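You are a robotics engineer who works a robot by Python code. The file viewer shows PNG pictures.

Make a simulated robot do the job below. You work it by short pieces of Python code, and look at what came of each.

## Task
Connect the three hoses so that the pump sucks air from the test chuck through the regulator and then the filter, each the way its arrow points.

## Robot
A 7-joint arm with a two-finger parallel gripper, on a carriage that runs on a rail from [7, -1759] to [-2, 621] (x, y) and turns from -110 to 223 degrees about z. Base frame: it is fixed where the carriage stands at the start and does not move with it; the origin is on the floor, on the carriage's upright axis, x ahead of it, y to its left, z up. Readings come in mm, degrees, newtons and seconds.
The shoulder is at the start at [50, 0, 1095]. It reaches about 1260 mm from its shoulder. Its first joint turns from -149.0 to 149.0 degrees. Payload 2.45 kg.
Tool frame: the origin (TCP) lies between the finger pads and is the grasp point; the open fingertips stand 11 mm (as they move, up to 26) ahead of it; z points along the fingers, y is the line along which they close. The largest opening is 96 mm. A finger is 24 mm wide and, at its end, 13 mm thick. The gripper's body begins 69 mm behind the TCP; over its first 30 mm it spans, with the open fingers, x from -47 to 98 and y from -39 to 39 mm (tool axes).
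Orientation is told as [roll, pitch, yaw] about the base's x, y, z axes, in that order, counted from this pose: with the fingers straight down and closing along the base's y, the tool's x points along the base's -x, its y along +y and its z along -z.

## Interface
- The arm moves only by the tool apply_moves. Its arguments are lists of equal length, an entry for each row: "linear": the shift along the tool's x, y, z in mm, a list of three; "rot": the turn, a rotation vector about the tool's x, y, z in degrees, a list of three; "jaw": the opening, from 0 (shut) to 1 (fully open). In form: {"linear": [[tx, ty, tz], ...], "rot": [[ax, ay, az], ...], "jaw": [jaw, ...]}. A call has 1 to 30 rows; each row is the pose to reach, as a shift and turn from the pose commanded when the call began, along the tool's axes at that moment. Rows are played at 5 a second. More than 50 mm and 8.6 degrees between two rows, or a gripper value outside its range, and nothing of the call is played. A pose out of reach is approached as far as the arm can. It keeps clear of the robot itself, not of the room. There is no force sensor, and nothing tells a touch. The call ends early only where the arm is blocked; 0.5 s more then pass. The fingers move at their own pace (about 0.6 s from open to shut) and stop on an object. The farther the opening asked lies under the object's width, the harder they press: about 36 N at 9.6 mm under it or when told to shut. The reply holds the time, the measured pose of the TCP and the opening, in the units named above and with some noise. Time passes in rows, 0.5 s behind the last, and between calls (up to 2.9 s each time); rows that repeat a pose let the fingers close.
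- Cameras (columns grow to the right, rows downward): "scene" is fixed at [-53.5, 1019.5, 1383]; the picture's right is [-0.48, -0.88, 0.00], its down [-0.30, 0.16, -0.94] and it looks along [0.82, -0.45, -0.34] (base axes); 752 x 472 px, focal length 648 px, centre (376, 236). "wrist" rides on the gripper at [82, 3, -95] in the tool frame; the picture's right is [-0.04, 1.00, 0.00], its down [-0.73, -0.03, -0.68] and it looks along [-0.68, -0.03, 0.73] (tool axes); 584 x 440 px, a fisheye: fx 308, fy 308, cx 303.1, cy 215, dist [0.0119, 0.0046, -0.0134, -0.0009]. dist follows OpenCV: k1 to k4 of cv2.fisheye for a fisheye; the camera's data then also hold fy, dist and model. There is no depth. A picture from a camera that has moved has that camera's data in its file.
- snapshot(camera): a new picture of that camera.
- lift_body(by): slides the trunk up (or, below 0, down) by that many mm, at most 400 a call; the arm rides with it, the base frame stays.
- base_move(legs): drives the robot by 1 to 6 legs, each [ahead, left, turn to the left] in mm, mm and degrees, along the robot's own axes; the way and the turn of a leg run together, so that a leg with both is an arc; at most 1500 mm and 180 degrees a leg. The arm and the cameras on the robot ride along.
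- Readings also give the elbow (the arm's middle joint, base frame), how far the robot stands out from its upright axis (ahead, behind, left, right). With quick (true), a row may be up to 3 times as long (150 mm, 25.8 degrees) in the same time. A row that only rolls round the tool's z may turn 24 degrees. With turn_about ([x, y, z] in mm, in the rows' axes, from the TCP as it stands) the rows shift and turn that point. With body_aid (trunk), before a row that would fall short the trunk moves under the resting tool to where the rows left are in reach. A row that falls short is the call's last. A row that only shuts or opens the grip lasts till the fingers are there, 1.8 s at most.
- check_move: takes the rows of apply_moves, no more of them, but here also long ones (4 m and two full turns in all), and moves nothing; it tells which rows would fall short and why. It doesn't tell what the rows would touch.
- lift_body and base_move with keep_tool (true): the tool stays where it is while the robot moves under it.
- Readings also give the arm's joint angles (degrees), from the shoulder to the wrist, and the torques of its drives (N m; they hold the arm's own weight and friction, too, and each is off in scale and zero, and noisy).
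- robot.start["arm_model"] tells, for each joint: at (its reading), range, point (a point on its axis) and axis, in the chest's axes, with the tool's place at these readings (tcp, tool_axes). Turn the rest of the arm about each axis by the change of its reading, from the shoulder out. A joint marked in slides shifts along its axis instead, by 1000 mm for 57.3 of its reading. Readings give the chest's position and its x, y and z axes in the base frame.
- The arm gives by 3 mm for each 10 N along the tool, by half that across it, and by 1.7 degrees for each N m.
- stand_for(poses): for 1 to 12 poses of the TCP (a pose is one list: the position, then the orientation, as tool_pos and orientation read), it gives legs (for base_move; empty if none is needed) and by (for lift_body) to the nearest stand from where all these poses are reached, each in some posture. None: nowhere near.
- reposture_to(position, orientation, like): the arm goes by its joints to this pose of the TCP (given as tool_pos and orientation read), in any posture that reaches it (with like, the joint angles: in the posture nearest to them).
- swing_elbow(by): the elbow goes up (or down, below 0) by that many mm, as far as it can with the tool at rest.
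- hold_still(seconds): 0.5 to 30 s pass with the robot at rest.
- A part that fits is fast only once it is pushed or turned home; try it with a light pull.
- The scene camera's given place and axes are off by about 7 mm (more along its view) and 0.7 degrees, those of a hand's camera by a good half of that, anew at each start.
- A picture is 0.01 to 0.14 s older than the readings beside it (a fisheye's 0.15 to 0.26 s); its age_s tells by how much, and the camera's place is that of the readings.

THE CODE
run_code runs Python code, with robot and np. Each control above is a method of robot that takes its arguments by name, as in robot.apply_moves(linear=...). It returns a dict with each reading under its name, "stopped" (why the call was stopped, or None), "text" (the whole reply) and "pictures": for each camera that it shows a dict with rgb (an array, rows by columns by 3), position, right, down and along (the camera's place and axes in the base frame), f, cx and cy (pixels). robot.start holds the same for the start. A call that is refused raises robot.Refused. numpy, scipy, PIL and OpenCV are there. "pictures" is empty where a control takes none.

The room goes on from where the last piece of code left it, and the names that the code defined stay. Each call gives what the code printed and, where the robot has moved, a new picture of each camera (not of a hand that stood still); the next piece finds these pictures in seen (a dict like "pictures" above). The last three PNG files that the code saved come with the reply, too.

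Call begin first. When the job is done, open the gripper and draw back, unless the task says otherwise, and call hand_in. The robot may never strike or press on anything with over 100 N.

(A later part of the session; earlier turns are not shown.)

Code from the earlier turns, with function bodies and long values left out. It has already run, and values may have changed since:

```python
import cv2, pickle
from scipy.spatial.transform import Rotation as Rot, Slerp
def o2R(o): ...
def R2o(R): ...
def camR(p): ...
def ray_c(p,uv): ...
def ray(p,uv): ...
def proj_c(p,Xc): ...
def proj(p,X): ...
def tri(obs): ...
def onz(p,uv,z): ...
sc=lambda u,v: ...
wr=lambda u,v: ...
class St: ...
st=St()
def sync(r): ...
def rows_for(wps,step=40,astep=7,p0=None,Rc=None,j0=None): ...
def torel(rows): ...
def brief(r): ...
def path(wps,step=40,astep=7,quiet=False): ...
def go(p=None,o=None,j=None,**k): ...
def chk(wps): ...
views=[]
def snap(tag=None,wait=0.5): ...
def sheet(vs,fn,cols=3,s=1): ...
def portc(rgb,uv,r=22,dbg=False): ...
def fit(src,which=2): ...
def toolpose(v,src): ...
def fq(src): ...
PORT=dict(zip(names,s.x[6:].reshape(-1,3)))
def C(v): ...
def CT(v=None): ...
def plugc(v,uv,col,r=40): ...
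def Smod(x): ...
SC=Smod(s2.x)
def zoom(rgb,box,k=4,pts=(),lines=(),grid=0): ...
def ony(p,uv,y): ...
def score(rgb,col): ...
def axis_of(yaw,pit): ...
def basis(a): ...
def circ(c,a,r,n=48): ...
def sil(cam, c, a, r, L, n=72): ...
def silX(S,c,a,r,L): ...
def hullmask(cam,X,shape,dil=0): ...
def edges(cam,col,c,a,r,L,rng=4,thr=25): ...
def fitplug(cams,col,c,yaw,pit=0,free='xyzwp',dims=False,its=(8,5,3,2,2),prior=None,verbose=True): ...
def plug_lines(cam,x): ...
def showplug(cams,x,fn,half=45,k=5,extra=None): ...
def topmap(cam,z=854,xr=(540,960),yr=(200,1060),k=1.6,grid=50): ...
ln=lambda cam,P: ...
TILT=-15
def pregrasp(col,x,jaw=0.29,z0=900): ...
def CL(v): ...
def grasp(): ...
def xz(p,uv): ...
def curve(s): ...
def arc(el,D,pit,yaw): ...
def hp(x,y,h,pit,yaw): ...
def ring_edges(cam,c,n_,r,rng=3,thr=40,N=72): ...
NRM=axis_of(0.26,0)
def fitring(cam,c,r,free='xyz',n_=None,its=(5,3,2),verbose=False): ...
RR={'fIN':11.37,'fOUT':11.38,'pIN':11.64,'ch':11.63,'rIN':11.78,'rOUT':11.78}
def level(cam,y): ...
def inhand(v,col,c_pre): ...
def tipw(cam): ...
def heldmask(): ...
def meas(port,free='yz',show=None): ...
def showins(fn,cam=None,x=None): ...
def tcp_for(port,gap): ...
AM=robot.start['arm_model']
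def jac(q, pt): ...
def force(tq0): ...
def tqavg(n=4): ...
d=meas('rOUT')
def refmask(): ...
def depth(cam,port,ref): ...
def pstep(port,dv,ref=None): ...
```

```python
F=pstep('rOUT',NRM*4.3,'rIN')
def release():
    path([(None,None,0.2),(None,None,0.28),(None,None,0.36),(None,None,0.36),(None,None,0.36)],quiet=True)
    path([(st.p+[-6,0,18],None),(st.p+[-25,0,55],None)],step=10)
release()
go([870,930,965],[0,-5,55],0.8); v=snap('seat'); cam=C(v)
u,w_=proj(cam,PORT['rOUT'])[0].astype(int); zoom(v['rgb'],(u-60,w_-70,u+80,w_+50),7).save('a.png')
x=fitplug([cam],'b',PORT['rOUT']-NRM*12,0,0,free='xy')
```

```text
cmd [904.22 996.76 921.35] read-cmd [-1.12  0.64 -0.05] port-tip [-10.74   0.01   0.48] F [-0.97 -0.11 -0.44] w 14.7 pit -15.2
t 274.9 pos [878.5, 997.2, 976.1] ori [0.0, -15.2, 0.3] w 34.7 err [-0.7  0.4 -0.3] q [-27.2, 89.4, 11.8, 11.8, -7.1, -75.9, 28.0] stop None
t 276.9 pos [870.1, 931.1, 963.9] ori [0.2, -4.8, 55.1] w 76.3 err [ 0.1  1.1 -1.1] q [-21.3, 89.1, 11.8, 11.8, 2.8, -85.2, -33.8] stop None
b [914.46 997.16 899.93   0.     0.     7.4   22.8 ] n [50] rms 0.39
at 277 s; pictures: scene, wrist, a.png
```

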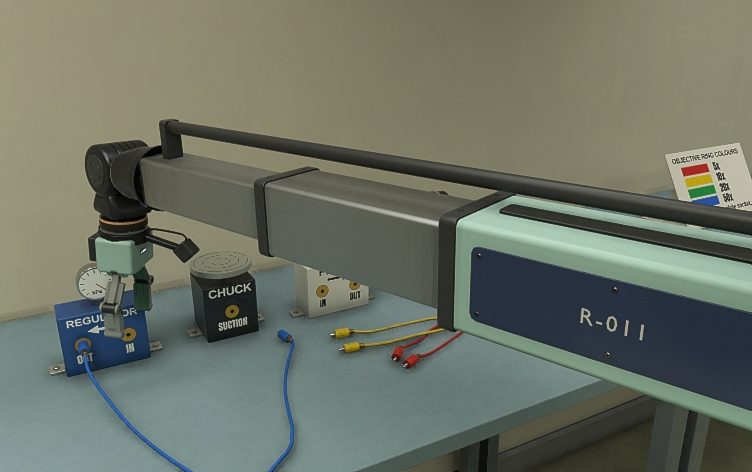

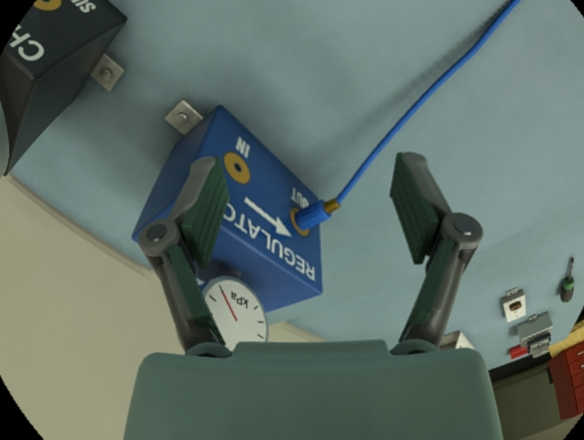

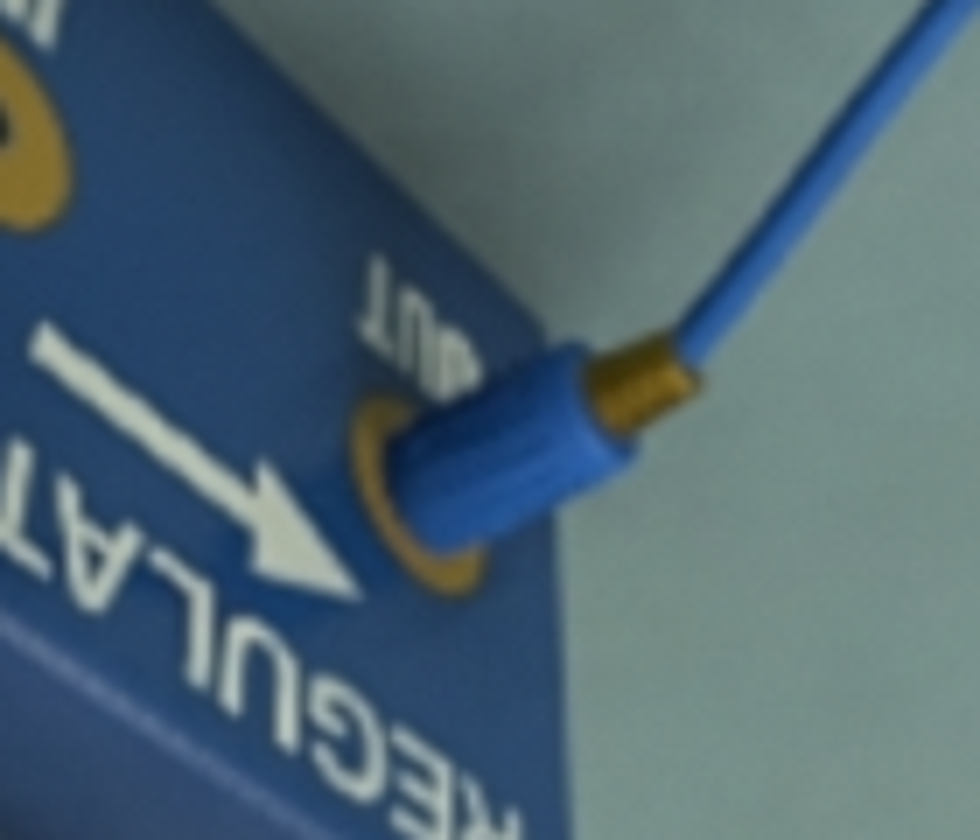

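```python
n0=len(views)
path([([820,800,1000],[0,0,30]),([760,500,980],[0,10,0],1.0)],quiet=True); snap('ry')
go([770,590,930],[0,10,20],quiet=True); snap('ry')
go([750,570,930],[0,5,90],quiet=True); snap('ry')
go([730,555,915],[0,-10,120]); snap('ry')
sheet(views[n0:],'a.png',2,1.5)
cams=[C(v) for v in views[n0:]]
topmap(cams[0],855,xr=(620,900),yr=(280,700),k=3).save('b.png')
```

```text
t 287.3 pos [729.1, 555.5, 915.4] ori [-0.4, -10.0, 120.0] w 96.0 err [-0.9  0.5  0.4] q [6.2, 84.6, 7.0, 7.0, 8.2, -90.3, -126.4] stop None
at 288 s; pictures: scene, wrist, a.png, b.png
```

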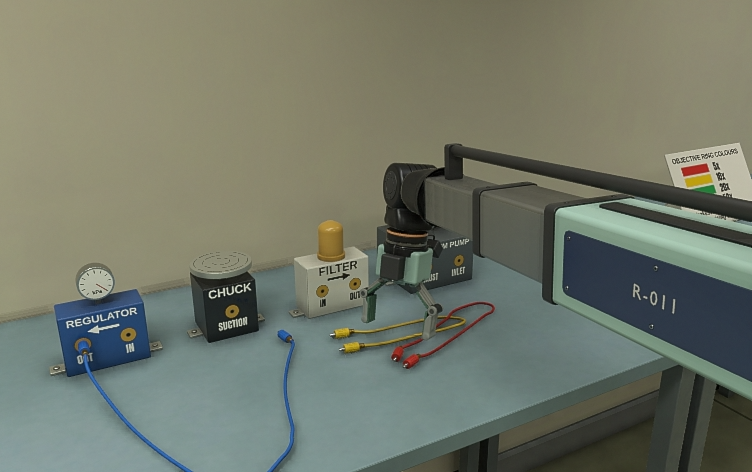

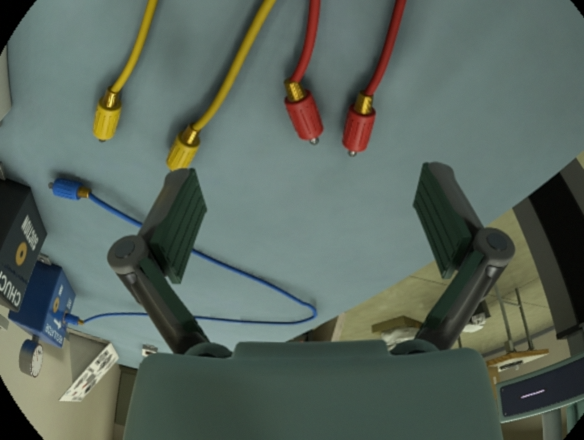

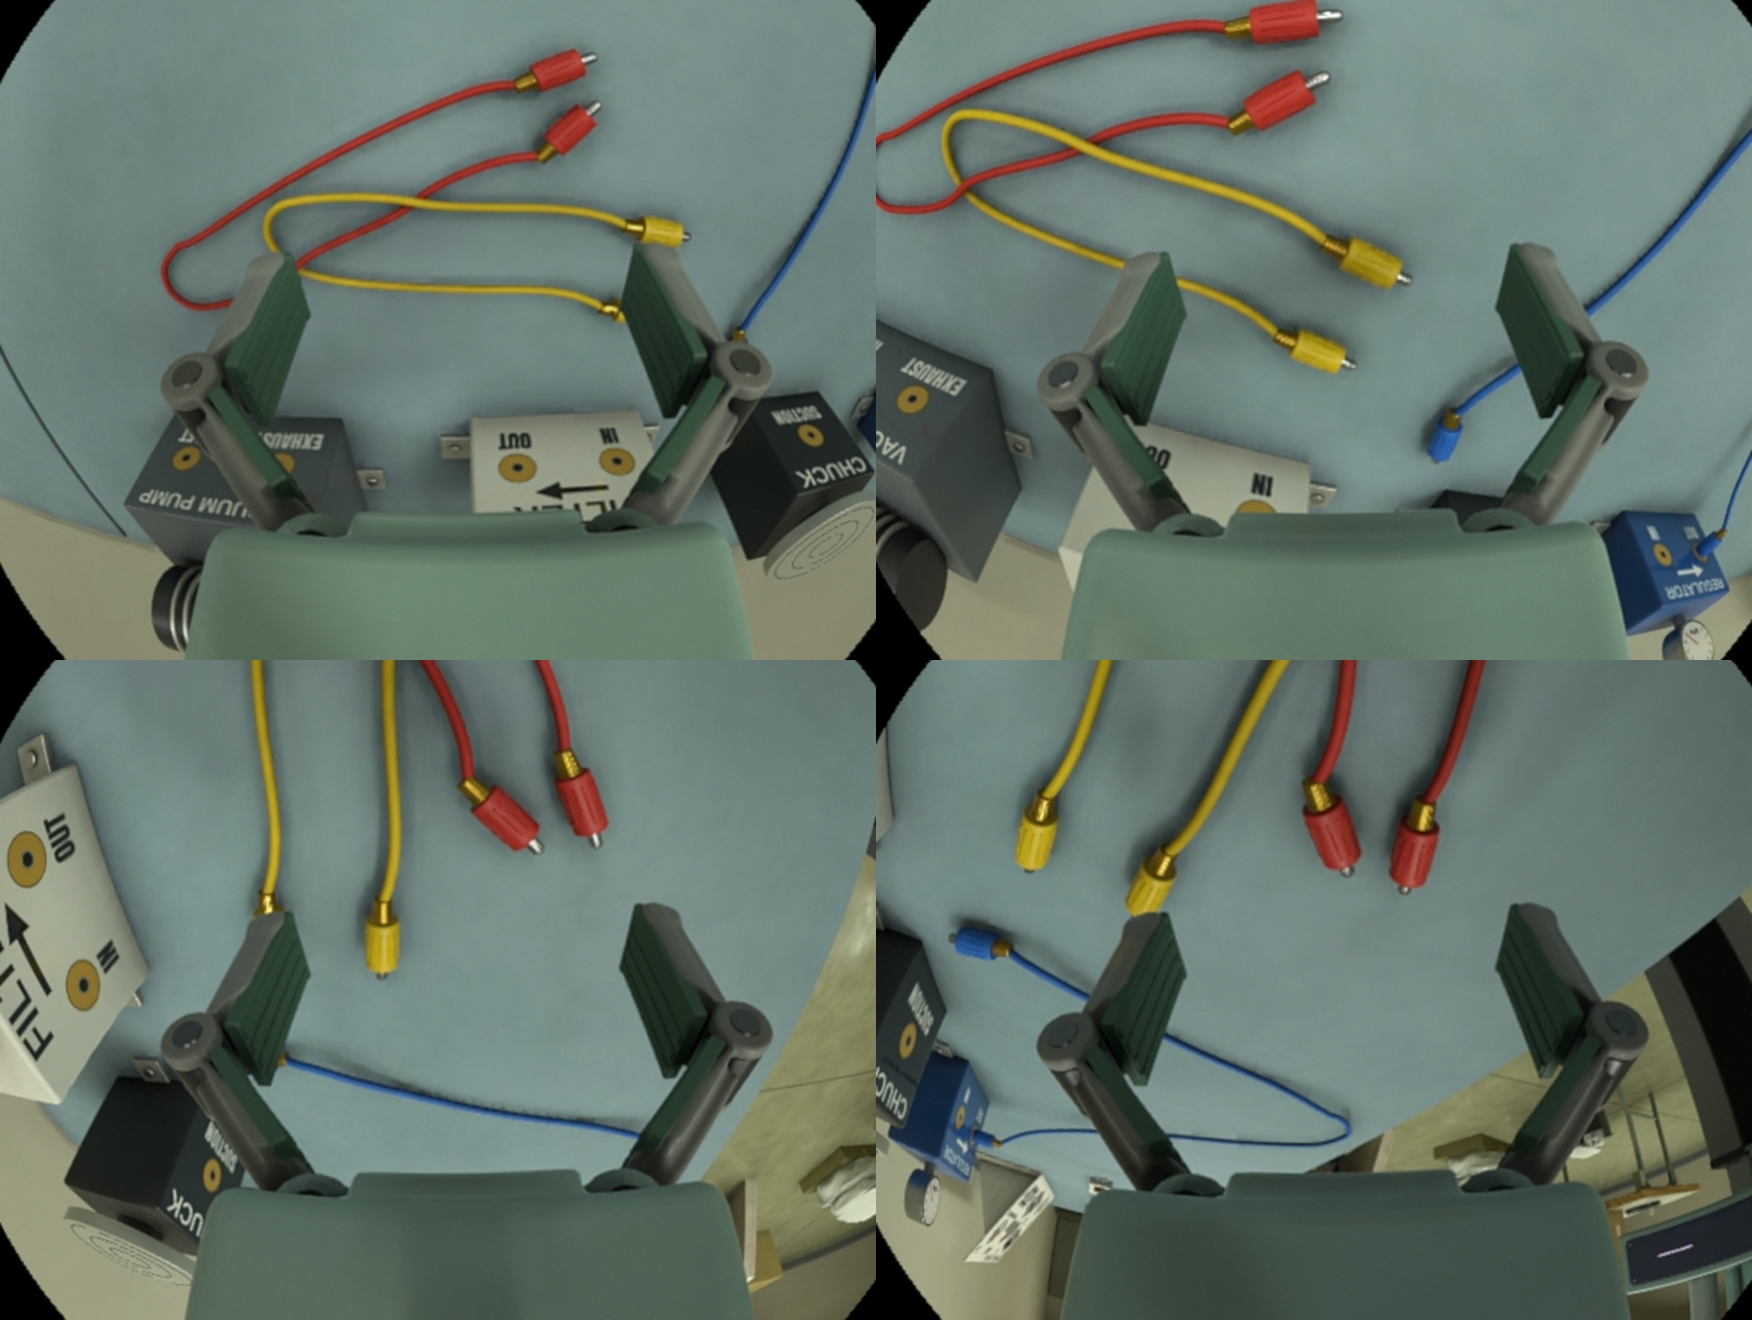

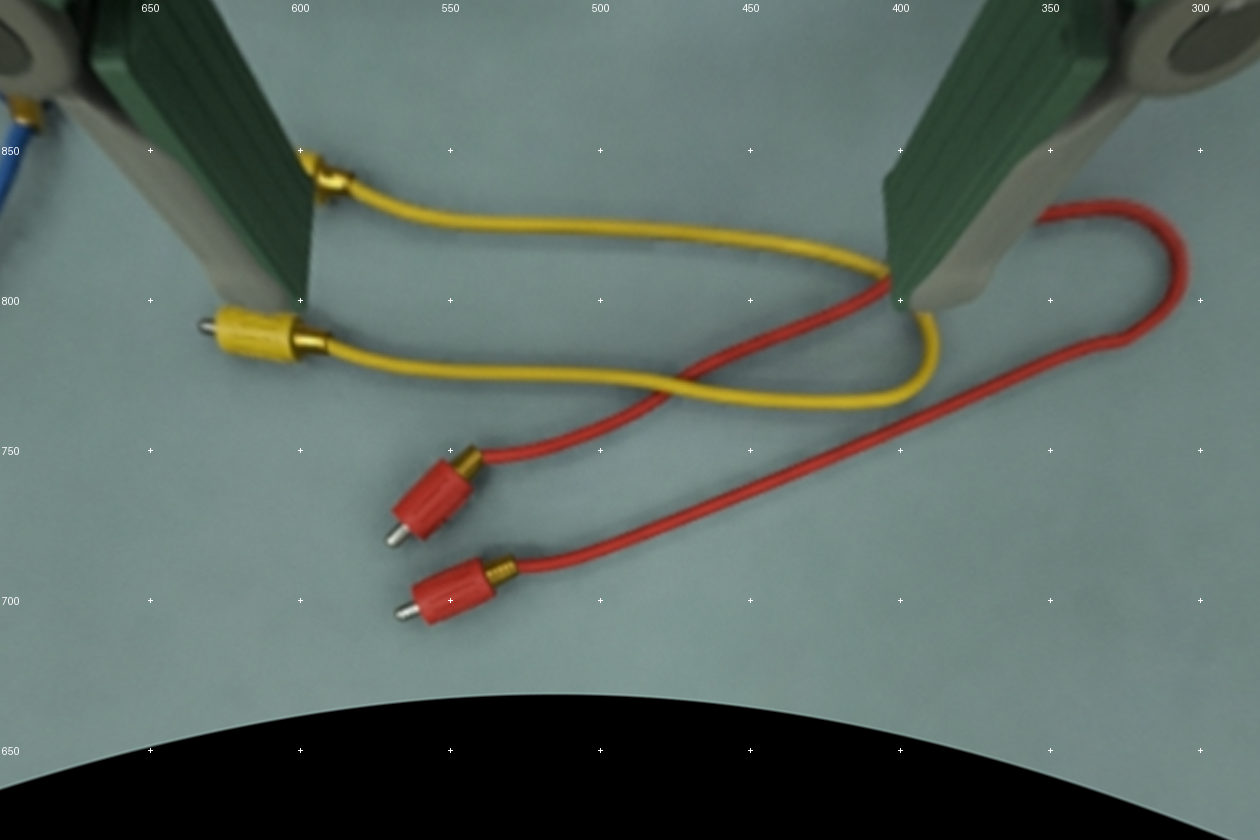

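```python
y2=fitplug(cams[:3],'y',[789,614,857.7],83); r1=fitplug(cams,'r',[735,556,857.7],135); r2=fitplug([cams[i] for i in (0,2,3)],'r',[704,549,857.7],110)
go([785,600,930],[0,TILT,85],0.29,quiet=True)
cam,y=pregrasp('y',y2); c_pre=level(cam,y); print(c_pre)
va,vb=grasp(); h,h2=inhand(vb,'y',c_pre); showplug([CL(va),CL(vb)],h,'a.png',60,6)
```

```text
y [787.69 611.16 856.85  80.91  -5.17   7.4   22.8 ] n [52, 54, 53] rms 0.52
r [732.59 554.64 856.97 136.     1.68   7.4   22.8 ] n [46, 47, 54, 54] rms 0.74
r [703.19 546.89 859.33 115.57  -9.47   7.4   22.8 ] n [53, 54, 54] rms 0.68
y [787.55 610.27 857.7   82.34   0.     7.4   22.8 ] n [54] rms 0.43
 corr [-0.49 -0.6 ] yaw 1.5367563529877941
y [787.26 610.24 857.7   82.36   0.     7.4   22.8 ] n [54] rms 0.44
 corr [ 1.03 -0.14] yaw 0.6590105504870962
y [787.34 610.74 857.7   82.33   0.     7.4   22.8 ] n [54] rms 0.56
plug in tool [-2.51  0.4  24.3 ]
t 293.6 pos [785.9, 602.2, 880.9] ori [-0.1, -15.1, 81.7] w 27.9 err [-0.9  0.7  1.2] q [4.1, 81.8, 8.0, 8.0, 15.3, -81.0, -88.0] stop None
[0.86, 23.09, -5.98, -5.73, 0.37, 0.19, -0.22]
[  8.71   0.4  -22.82]
t 295.2 pos [785.9, 602.2, 880.9] ori [0.0, -15.2, 82.2] w 14.6 err [-0.9  0.7  1.2] q [4.1, 81.8, 8.0, 8.0, 15.4, -81.2, -88.5] stop None
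t 297.0 pos [786.9, 601.7, 905.6] ori [0.1, -15.2, 82.2] w 14.6 err [0.1 0.2 0.9] q [4.1, 83.7, 7.9, 7.9, 15.3, -83.0, -88.0] stop None
y [  8.66   0.12 -22.82  -0.1    0.     7.4   22.8 ] n [54] rms 0.51
y [  8.67   0.11 -22.82  -0.11  -0.09   7.4   22.8 ] n [54] rms 0.50
at 297 s; pictures: scene, wrist, a.png
```

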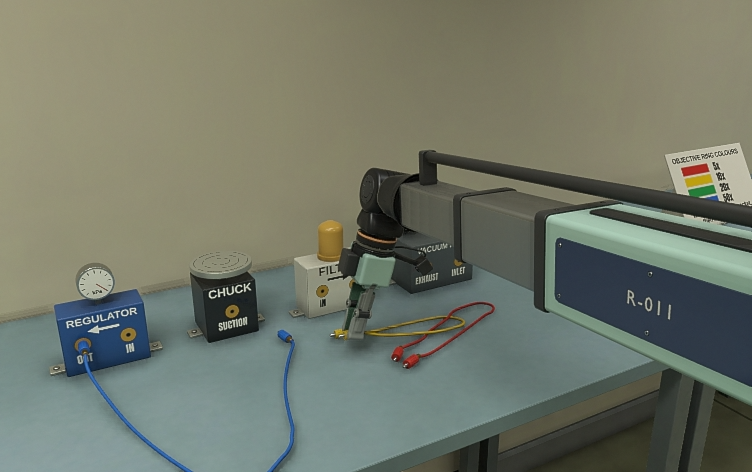

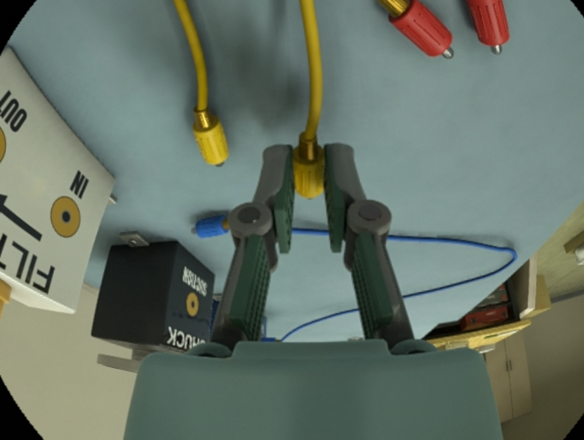

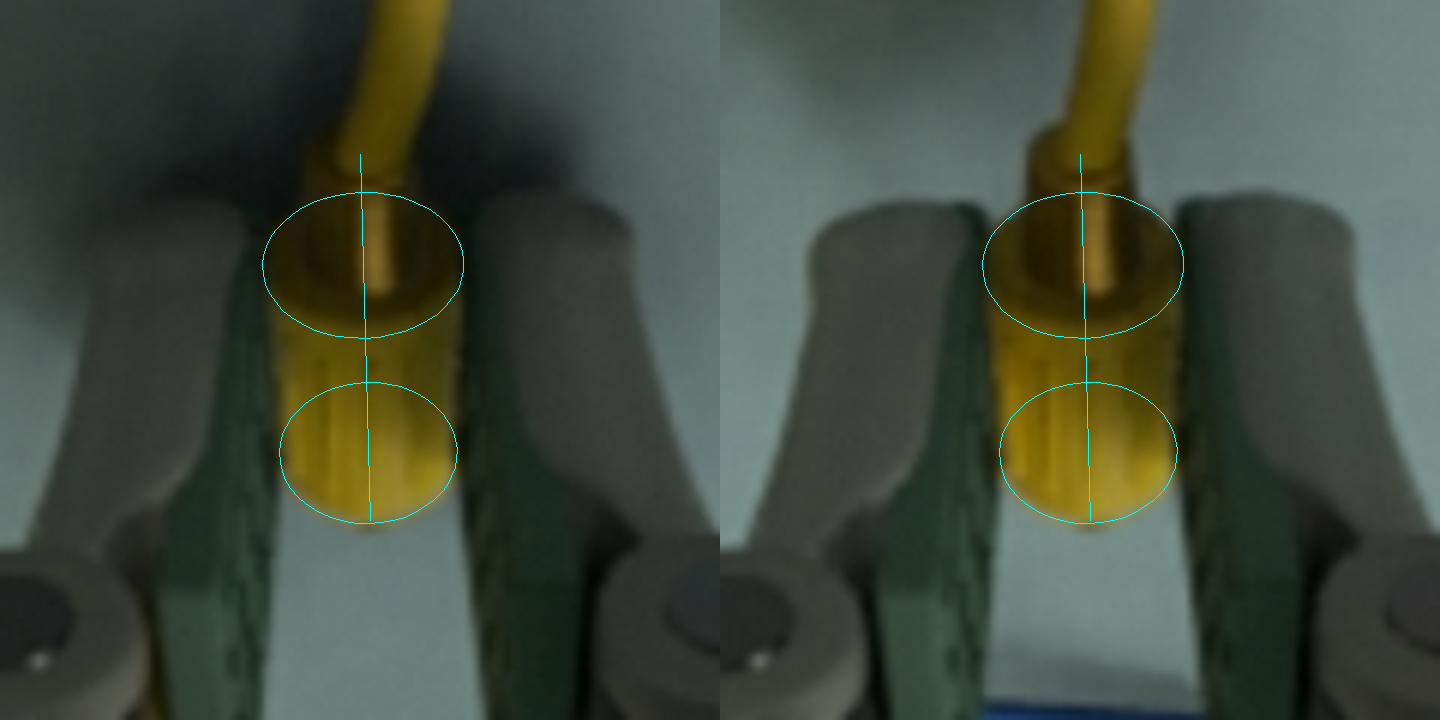

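```python
AP=np.array([775,392.])
def yp(ang,rad,z,yaw): return (np.r_[AP+(rad-9)*axis_of(ang,0)[:2],z],[0,TILT,yaw])
path([yp(87,208,945,85),yp(105,208,945,100),yp(128,210,935,122),yp(132,216,895,126)],step=10,astep=4)
```

```text
t 303.2 pos [635.4, 546.8, 894.4] ori [0.0, -15.1, 125.7] w 14.6 err [-1.1  1.  -0.6] q [8.9, 81.8, 5.0, 5.0, 10.7, -92.5, -135.2] stop None
at 303 s; pictures: scene, wrist
```

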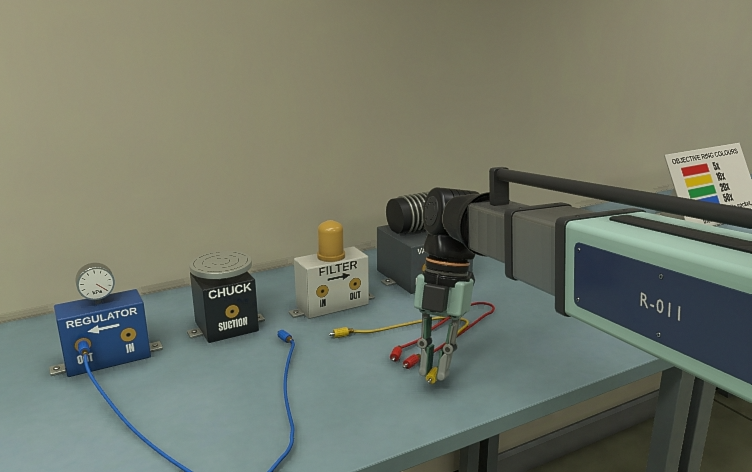

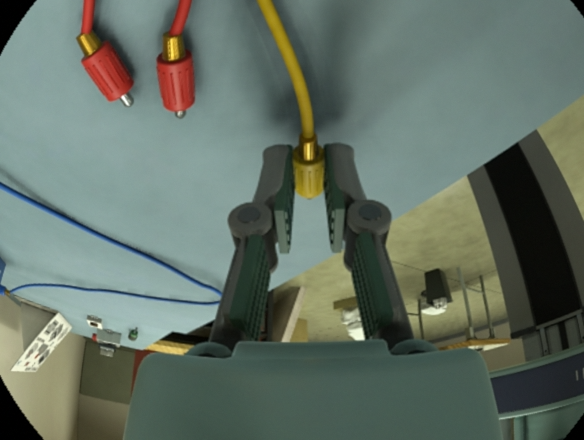

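```python
path([(yp(132,218,880.3,126)[0],[0,TILT,132])],step=6,astep=3)
def letgo():
    path([(None,None,0.22),(None,None,0.3),(None,None,0.3),(None,None,0.3),(None,None,0.3)],quiet=True); v=snap('rel')
    path([(st.p+[0,0,60],None)],step=12); return v
v=letgo()
path([([700,500,1000],[0,5,60],1.0),([720,470,1000],[0,10,0])],quiet=True); v2=snap('ry')
sheet([v,v2],'a.png',2,1.5)
```

```text
t 304.3 pos [634.1, 549.0, 880.6] ori [0.0, -15.0, 132.2] w 14.6 err [-1.1  1.7  0.3] q [8.4, 80.5, 5.1, 5.1, 9.6, -92.2, -141.1] stop None
t 308.0 pos [633.3, 548.0, 939.3] ori [0.0, -15.0, 132.2] w 28.9 err [-1.9  0.7 -1. ] q [8.4, 85.9, 4.9, 4.9, 9.7, -97.5, -140.2] stop None
at 313 s; pictures: scene, wrist, a.png
```

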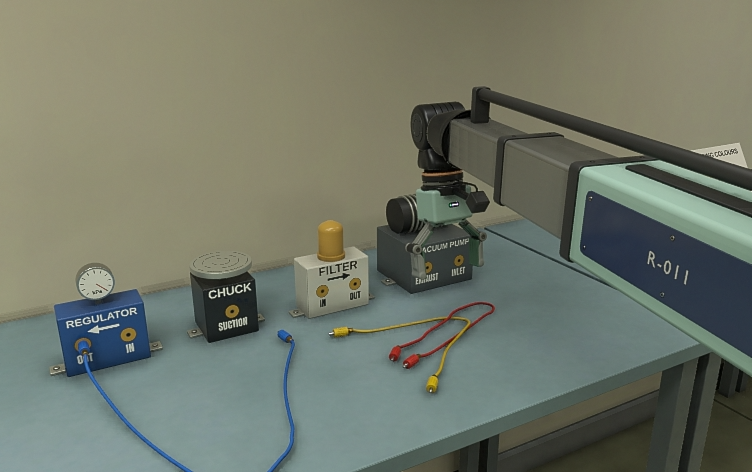

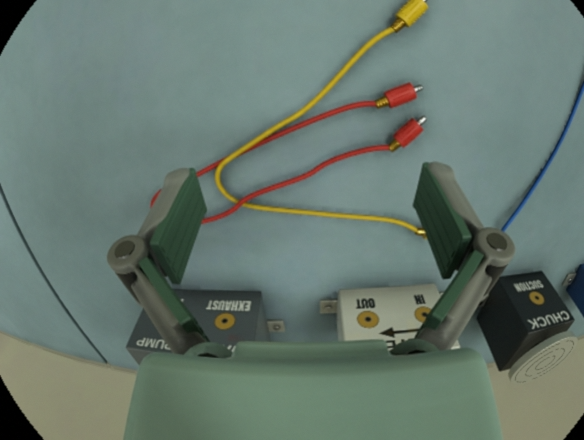

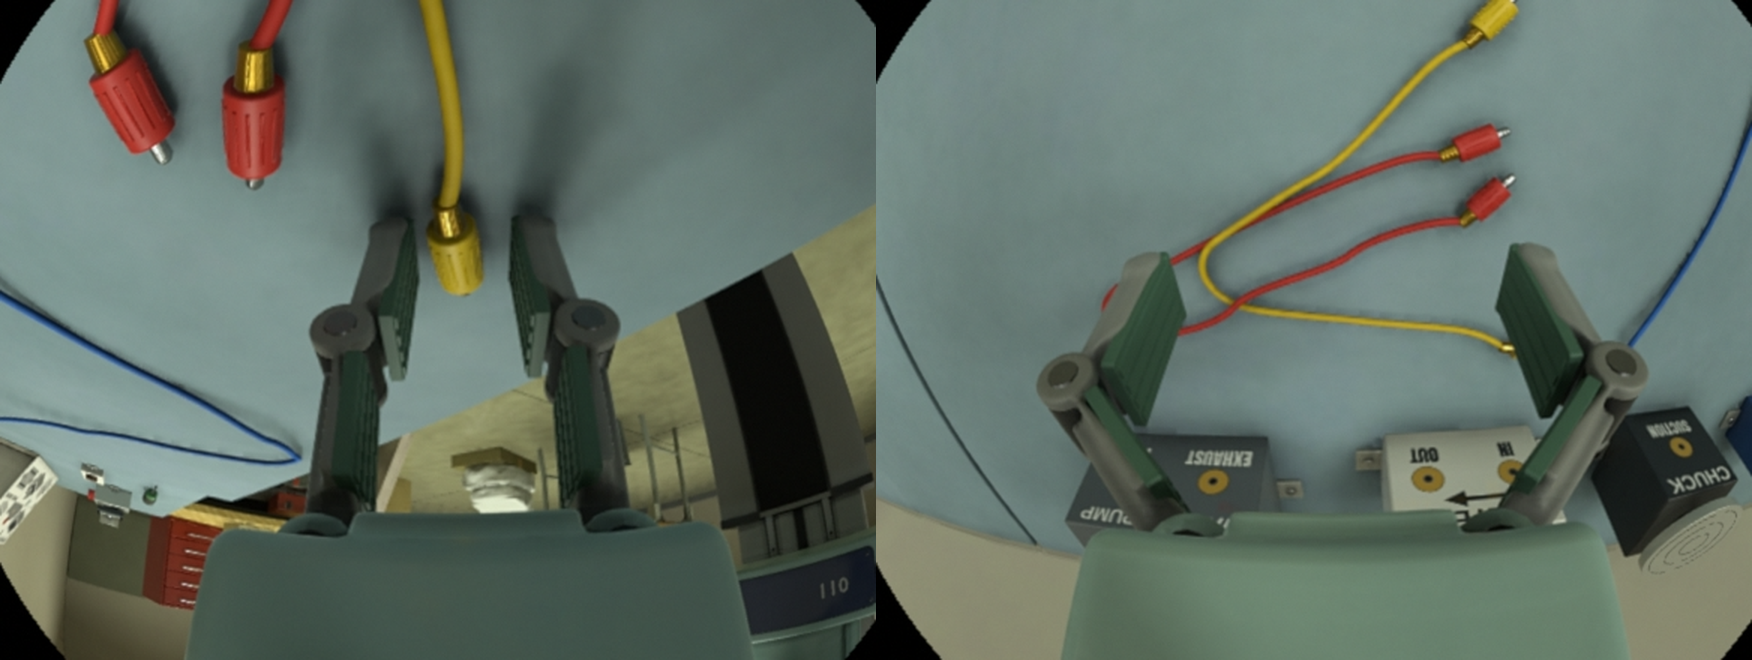

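```python
n0=len(views)
go([750,570,925],[0,5,90],0.3,quiet=True); snap('r')
go([725,570,920],[0,0,138],quiet=True); snap('r')
go([742,553,905],[0,TILT,138],0.22,quiet=True); snap('r')
cams=[C(v) for v in views[n0:]]
r1=fitplug(cams,'r',onz(SC,(396,353),858)*[1,1,1],138,0,free='xyzw'); r2=fitplug(cams[:2],'r',onz(SC,(410,361),858),112,0,free='xyzw')
a=axis_of(r1[3],0); l=np.array([-a[1],a[0],0]); a2=axis_of(r2[3],0); l2=np.array([-a2[1],a2[0],0])
for s_,w_ in [(-23,-4),(-12,-7.5),(0,-7.5),(12,-7.5),(21,-2.5)]:
    q=r2[:3]+a2*s_+l2*w_-r1[:3]; print(s_,'along',q@a,'side',q@l)
showplug(cams,r1,'a.png',70,4)
```

```text
r [735.24 558.14 856.82 135.36   0.     7.4   22.8 ] n [55, 54, 54] rms 0.60
r [702.2  547.74 856.19 114.04   0.     7.4   22.8 ] n [54, 38] rms 0.53
-23 along -6.675803902926448 side 35.25280725534733
-12 along 2.2991941617328475 side 27.993371344798692
0 along 13.478151405845866 side 23.63092765641792
12 along 24.65710864995889 side 19.268483968037152
21 along 34.85901145320231 side 20.654550053465346
at 321 s; pictures: scene, wrist, a.png
```

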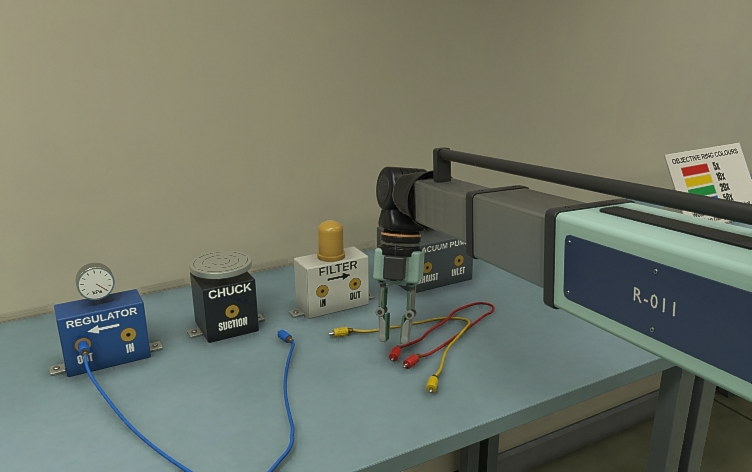

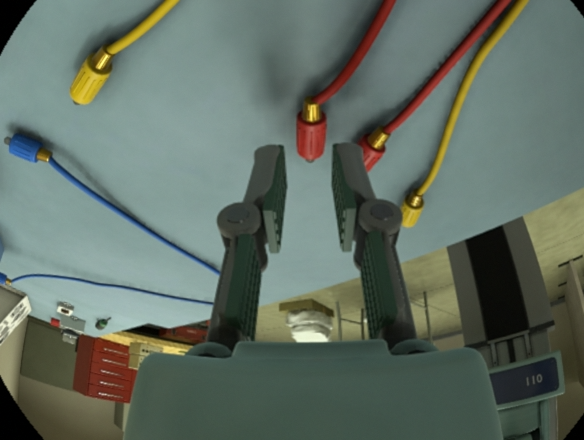

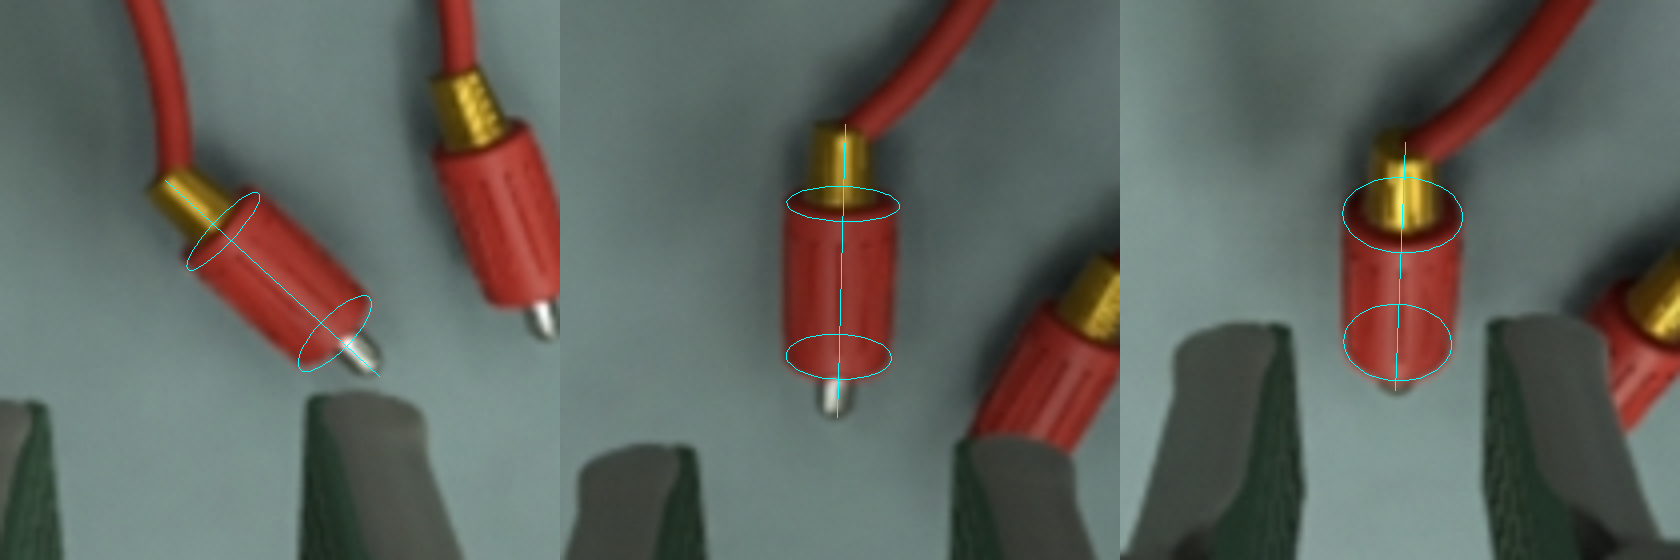

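```python
ZP=857.3; ZG=879.2; FW=9.7
cam,y=pregrasp('r',r1,jaw=0.22); c_pre=level(cam,y); print(c_pre); showplug([cam],y,'a.png',70,6)
```

```text
r [735.09 557.85 857.3  135.15   0.     7.4   22.8 ] n [54] rms 0.30
 corr [-0.19 -0.44] yaw -0.45206467753325796
r [734.79 557.53 857.3  135.34   0.     7.4   22.8 ] n [54] rms 0.25
 corr [ 0.12 -0.57] yaw -0.2616886101492071
r [735.08 557.8  857.3  135.68   0.     7.4   22.8 ] n [50] rms 0.30
plug in tool [-4.07 -0.6  23.76]
t 325.0 pos [741.1, 549.9, 879.0] ori [-0.2, -14.9, 135.6] w 21.3 err [-1.  -0.4 -0.2] q [6.8, 81.8, 8.2, 8.2, 9.2, -93.6, -142.7] stop None
[0.4, 23.48, -5.49, -5.5, 0.3, -0.12, -0.03]
[ 10.08  -0.6  -21.9 ]
at 325 s; pictures: scene, wrist, a.png
```

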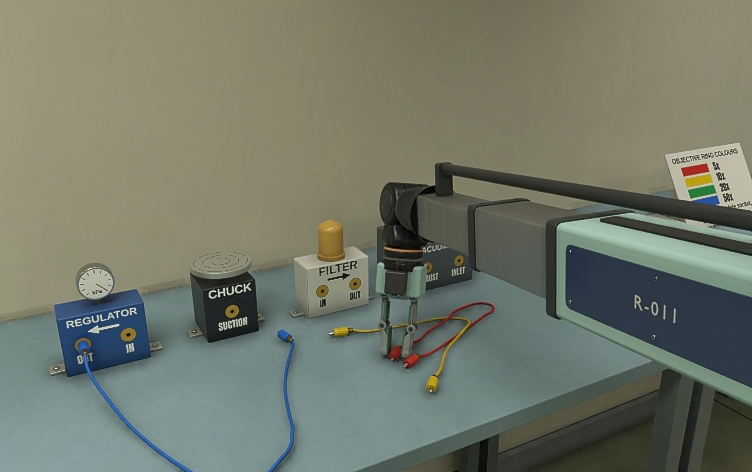

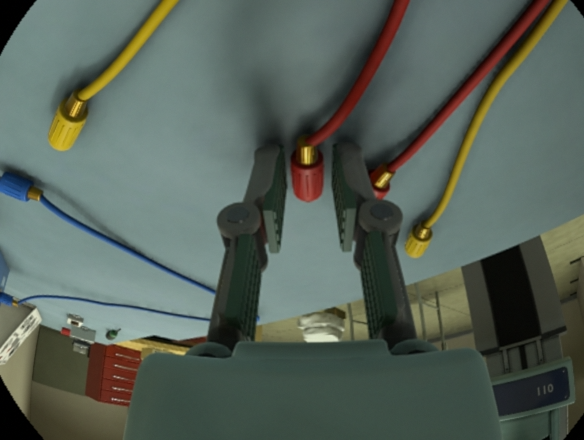

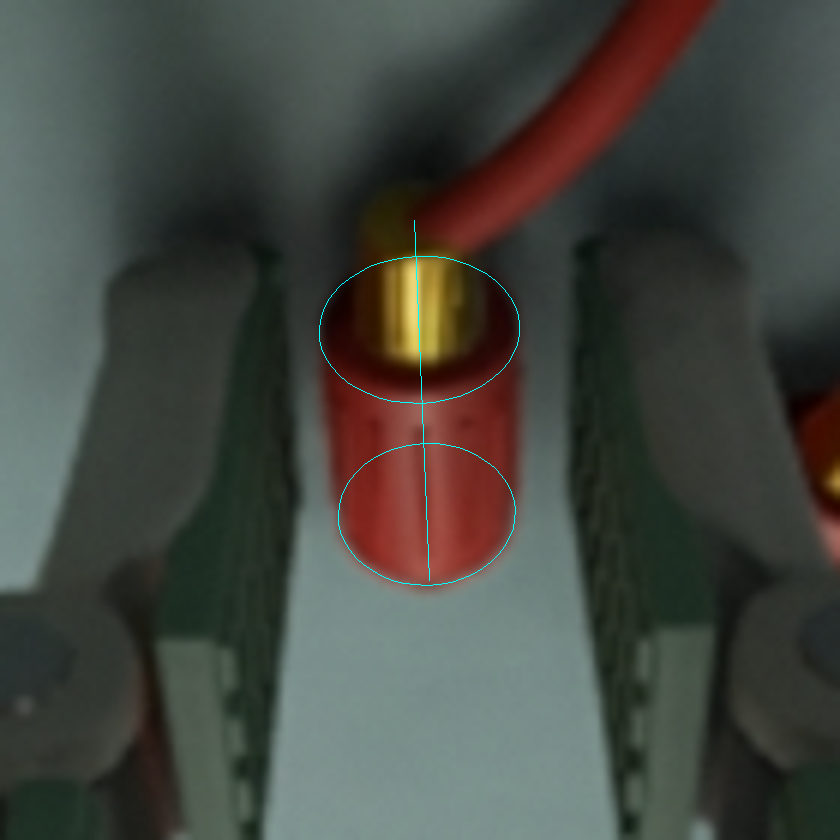

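```python
va,vb=grasp(); h,h2=inhand(vb,'r',c_pre); showplug([CL(va),CL(vb)],h,'a.png',60,6)
W=[hp(750,520,110,-15,120),hp(775,440,200,-15,85),hp(795,330,240,-15,45),hp(805,210,205,-15,10)]
chk(W+[hp(820,140,120,-15,0),hp(850,200,70,-15,0)])
path(W,step=12,astep=5)
```

```text
t 326.7 pos [741.1, 549.9, 878.9] ori [-0.2, -14.9, 135.1] w 14.7 err [-1.  -0.4 -0.3] q [6.8, 81.8, 8.2, 8.2, 9.3, -93.5, -142.2] stop None
t 328.5 pos [741.8, 551.4, 905.3] ori [-0.2, -14.9, 135.1] w 14.7 err [-0.3  1.1  1.1] q [6.8, 83.7, 8.1, 8.1, 9.4, -95.4, -141.9] stop None
r [ 10.25   0.13 -21.9   -0.18   0.     7.4   22.8 ] n [50] rms 0.49
r [ 10.62   0.11 -21.9    0.    -2.2    7.4   22.8 ] n [50] rms 0.51
every row is in reach
t 337.9 pos [794.0, 208.6, 1076.9] ori [0.2, -14.9, 10.1] w 14.7 err [-1.2  0.3 -0.3] q [30.0, 96.5, 9.8, 9.8, 9.8, -85.2, -40.0] stop None
at 338 s; pictures: scene, wrist, a.png
```

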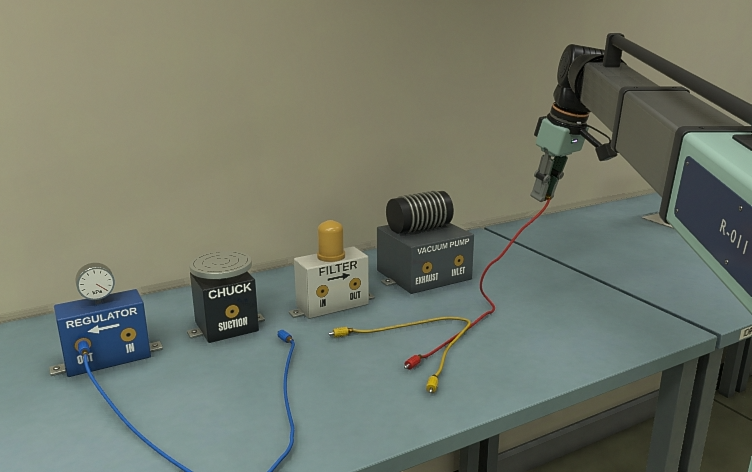

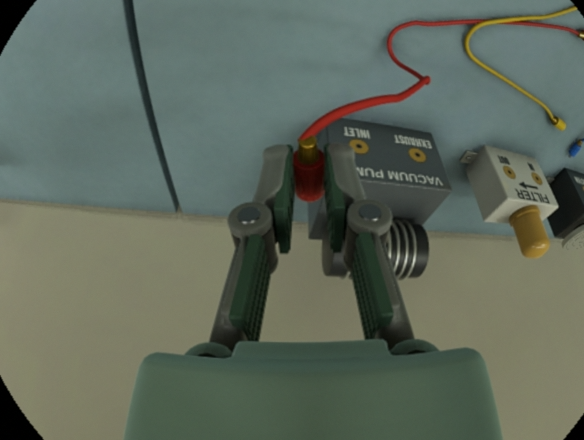

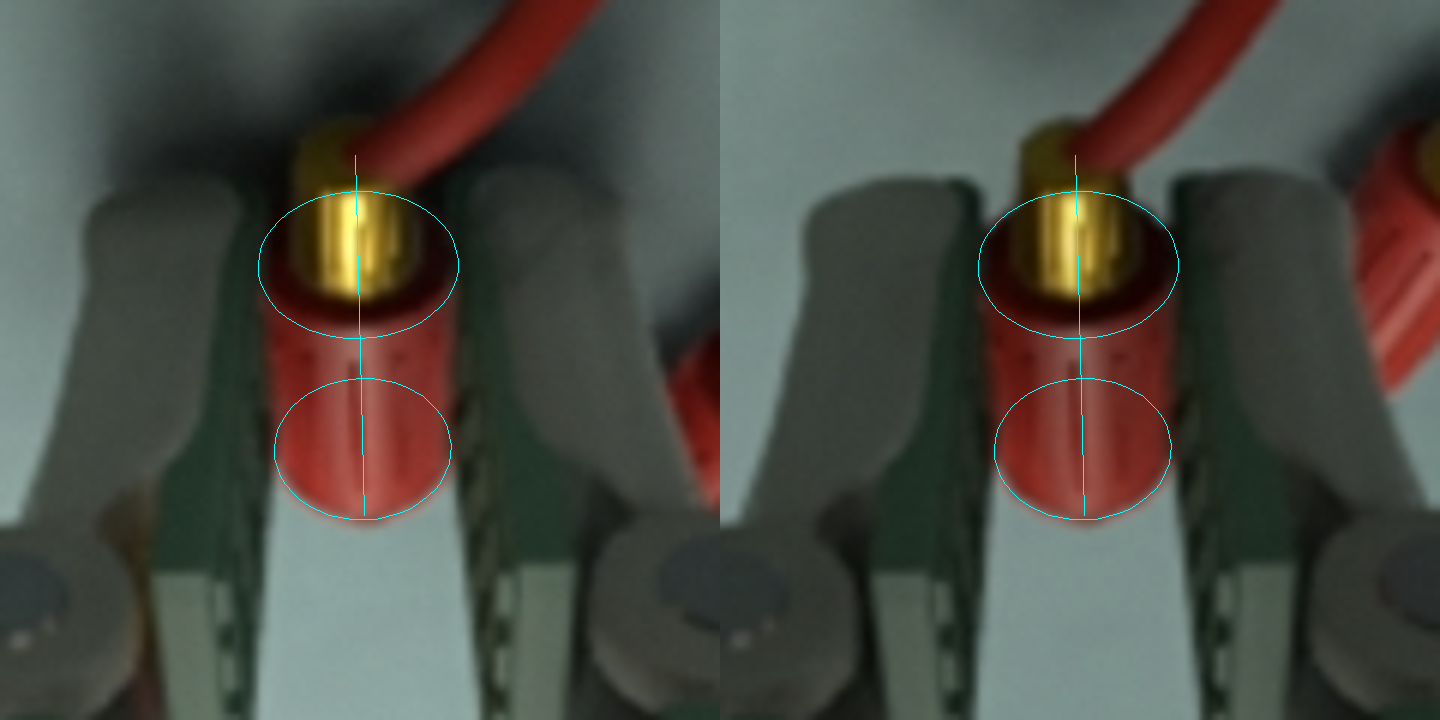

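```python
st.H=np.array([10.25,0.13,-21.9]); st.hp=0.0
path([hp(810,120,140,-15,0),hp(820,95,80,-15,0)],step=12,astep=5)
s1=robot.snapshot(camera='scene')['pictures']['scene']; zoom(s1['rgb'],(320,180,680,420),3).save('a.png')
path([hp(880,150,60,-15,0),hp(885,220,55,-15,0),(tcp_for('pIN',35),[0,TILT,0.3])],step=12,astep=5)
```

```text
t 341.4 pos [808.1, 96.1, 953.6] ori [0.1, -14.9, -0.1] w 14.7 err [-1.9  1.1  1.4] q [35.5, 87.9, 11.6, 11.6, 8.9, -75.9, -36.7] stop None
t 345.9 pos [861.9, 297.5, 921.9] ori [0.0, -14.9, 0.3] w 14.7 err [-0.5  0.6  0.2] q [21.7, 85.5, 10.3, 10.3, 5.8, -71.7, -23.1] stop None
at 346 s; pictures: scene, wrist, a.png
```

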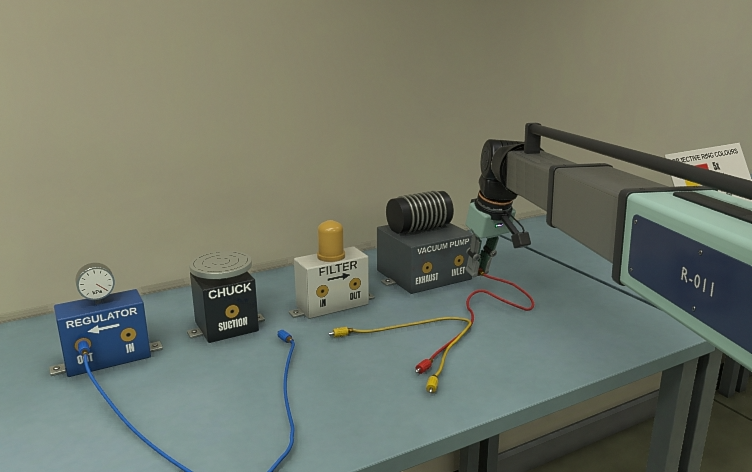

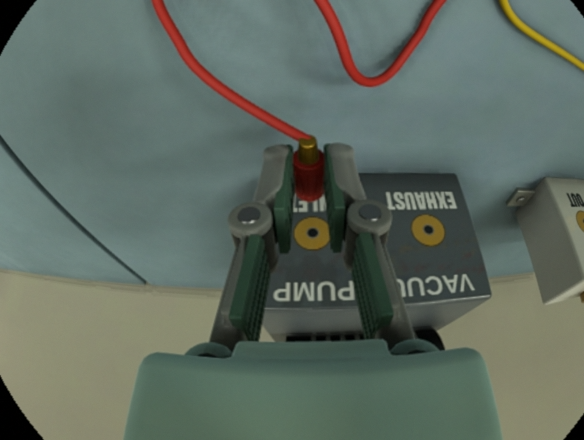

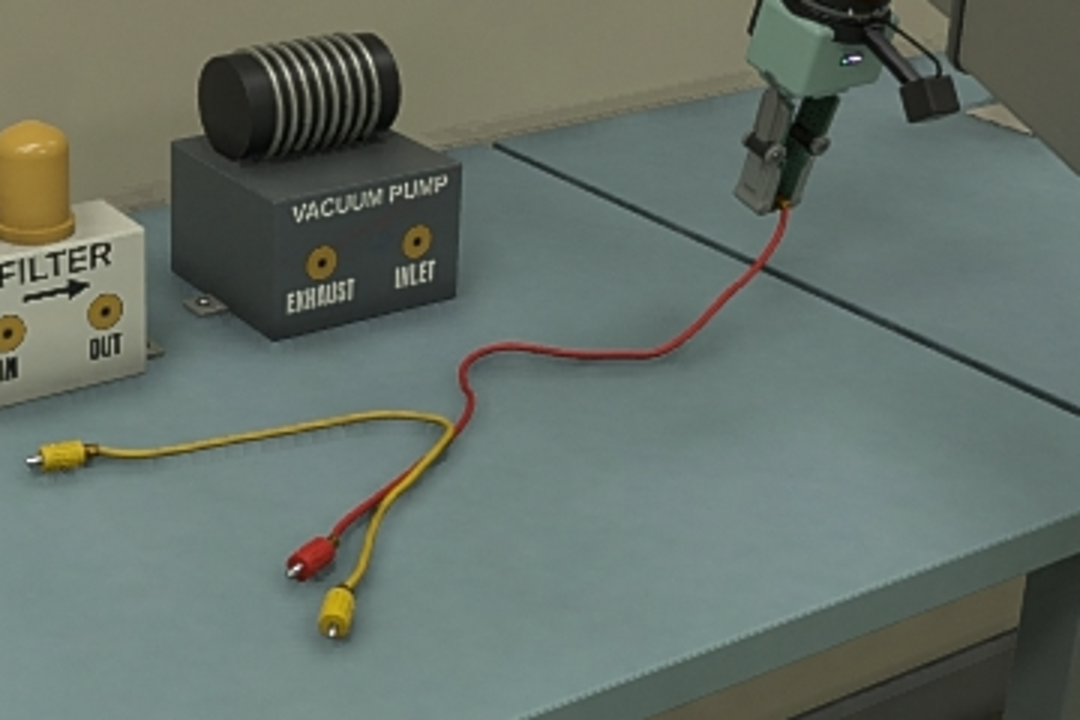

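```python
def meas2(port,ref,col=None,direct=True):
    cam=C(snap('ins')); cam['mask']=heldmask(); out=[]
    dr=depth(cam,port,ref) if ref else None
    d=None
    if direct:
        c0=PORT[port] if dr is None else tipw(cam)+dr
        x=fitring(cam,c0,RR[port],'yz'); d=x[:3]-tipw(cam); st.ring=x
    print('direct',d,'n',st.nring,'| by ref',dr,'| cmd',st.p,'ori',cam['to']); st.cam=cam
    if col: fitplug([CL(cam)],col,st.H,0,st.hp,free='xyw',its=(3,2))
    return d if d is not None else dr
d=meas2('pIN','pEX','r')
go(st.p+d-NRM*22,step=8,quiet=True); d=meas2('pIN','pEX')
go(st.p+d-NRM*10,step=5,quiet=True); d=meas2('pIN','pEX','r'); showins('a.png')
```

```text
direct [34.79 -1.43  0.55] n 56 | by ref [34.79 -1.63  0.81] | cmd [862.44 296.89 921.67] ori [  0.  -14.9   0.4]
r [ 10.21   0.12 -21.9    0.07   0.     7.4   22.8 ] n [54] rms 0.66
direct [22.47 -0.71 -0.56] n 50 | by ref [22.47 -0.79 -0.33] | cmd [875.23 295.36 922.22] ori [  0.  -14.9   0.4]
direct [10.9  -0.18 -0.44] n 27 | by ref [10.9  -0.04 -0.17] | cmd [887.71 294.6  921.66] ori [  0.  -14.9   0.4]
r [ 10.21   0.13 -21.9    0.04   0.     7.4   22.8 ] n [54] rms 0.70
at 349 s; pictures: scene, wrist, a.png
```

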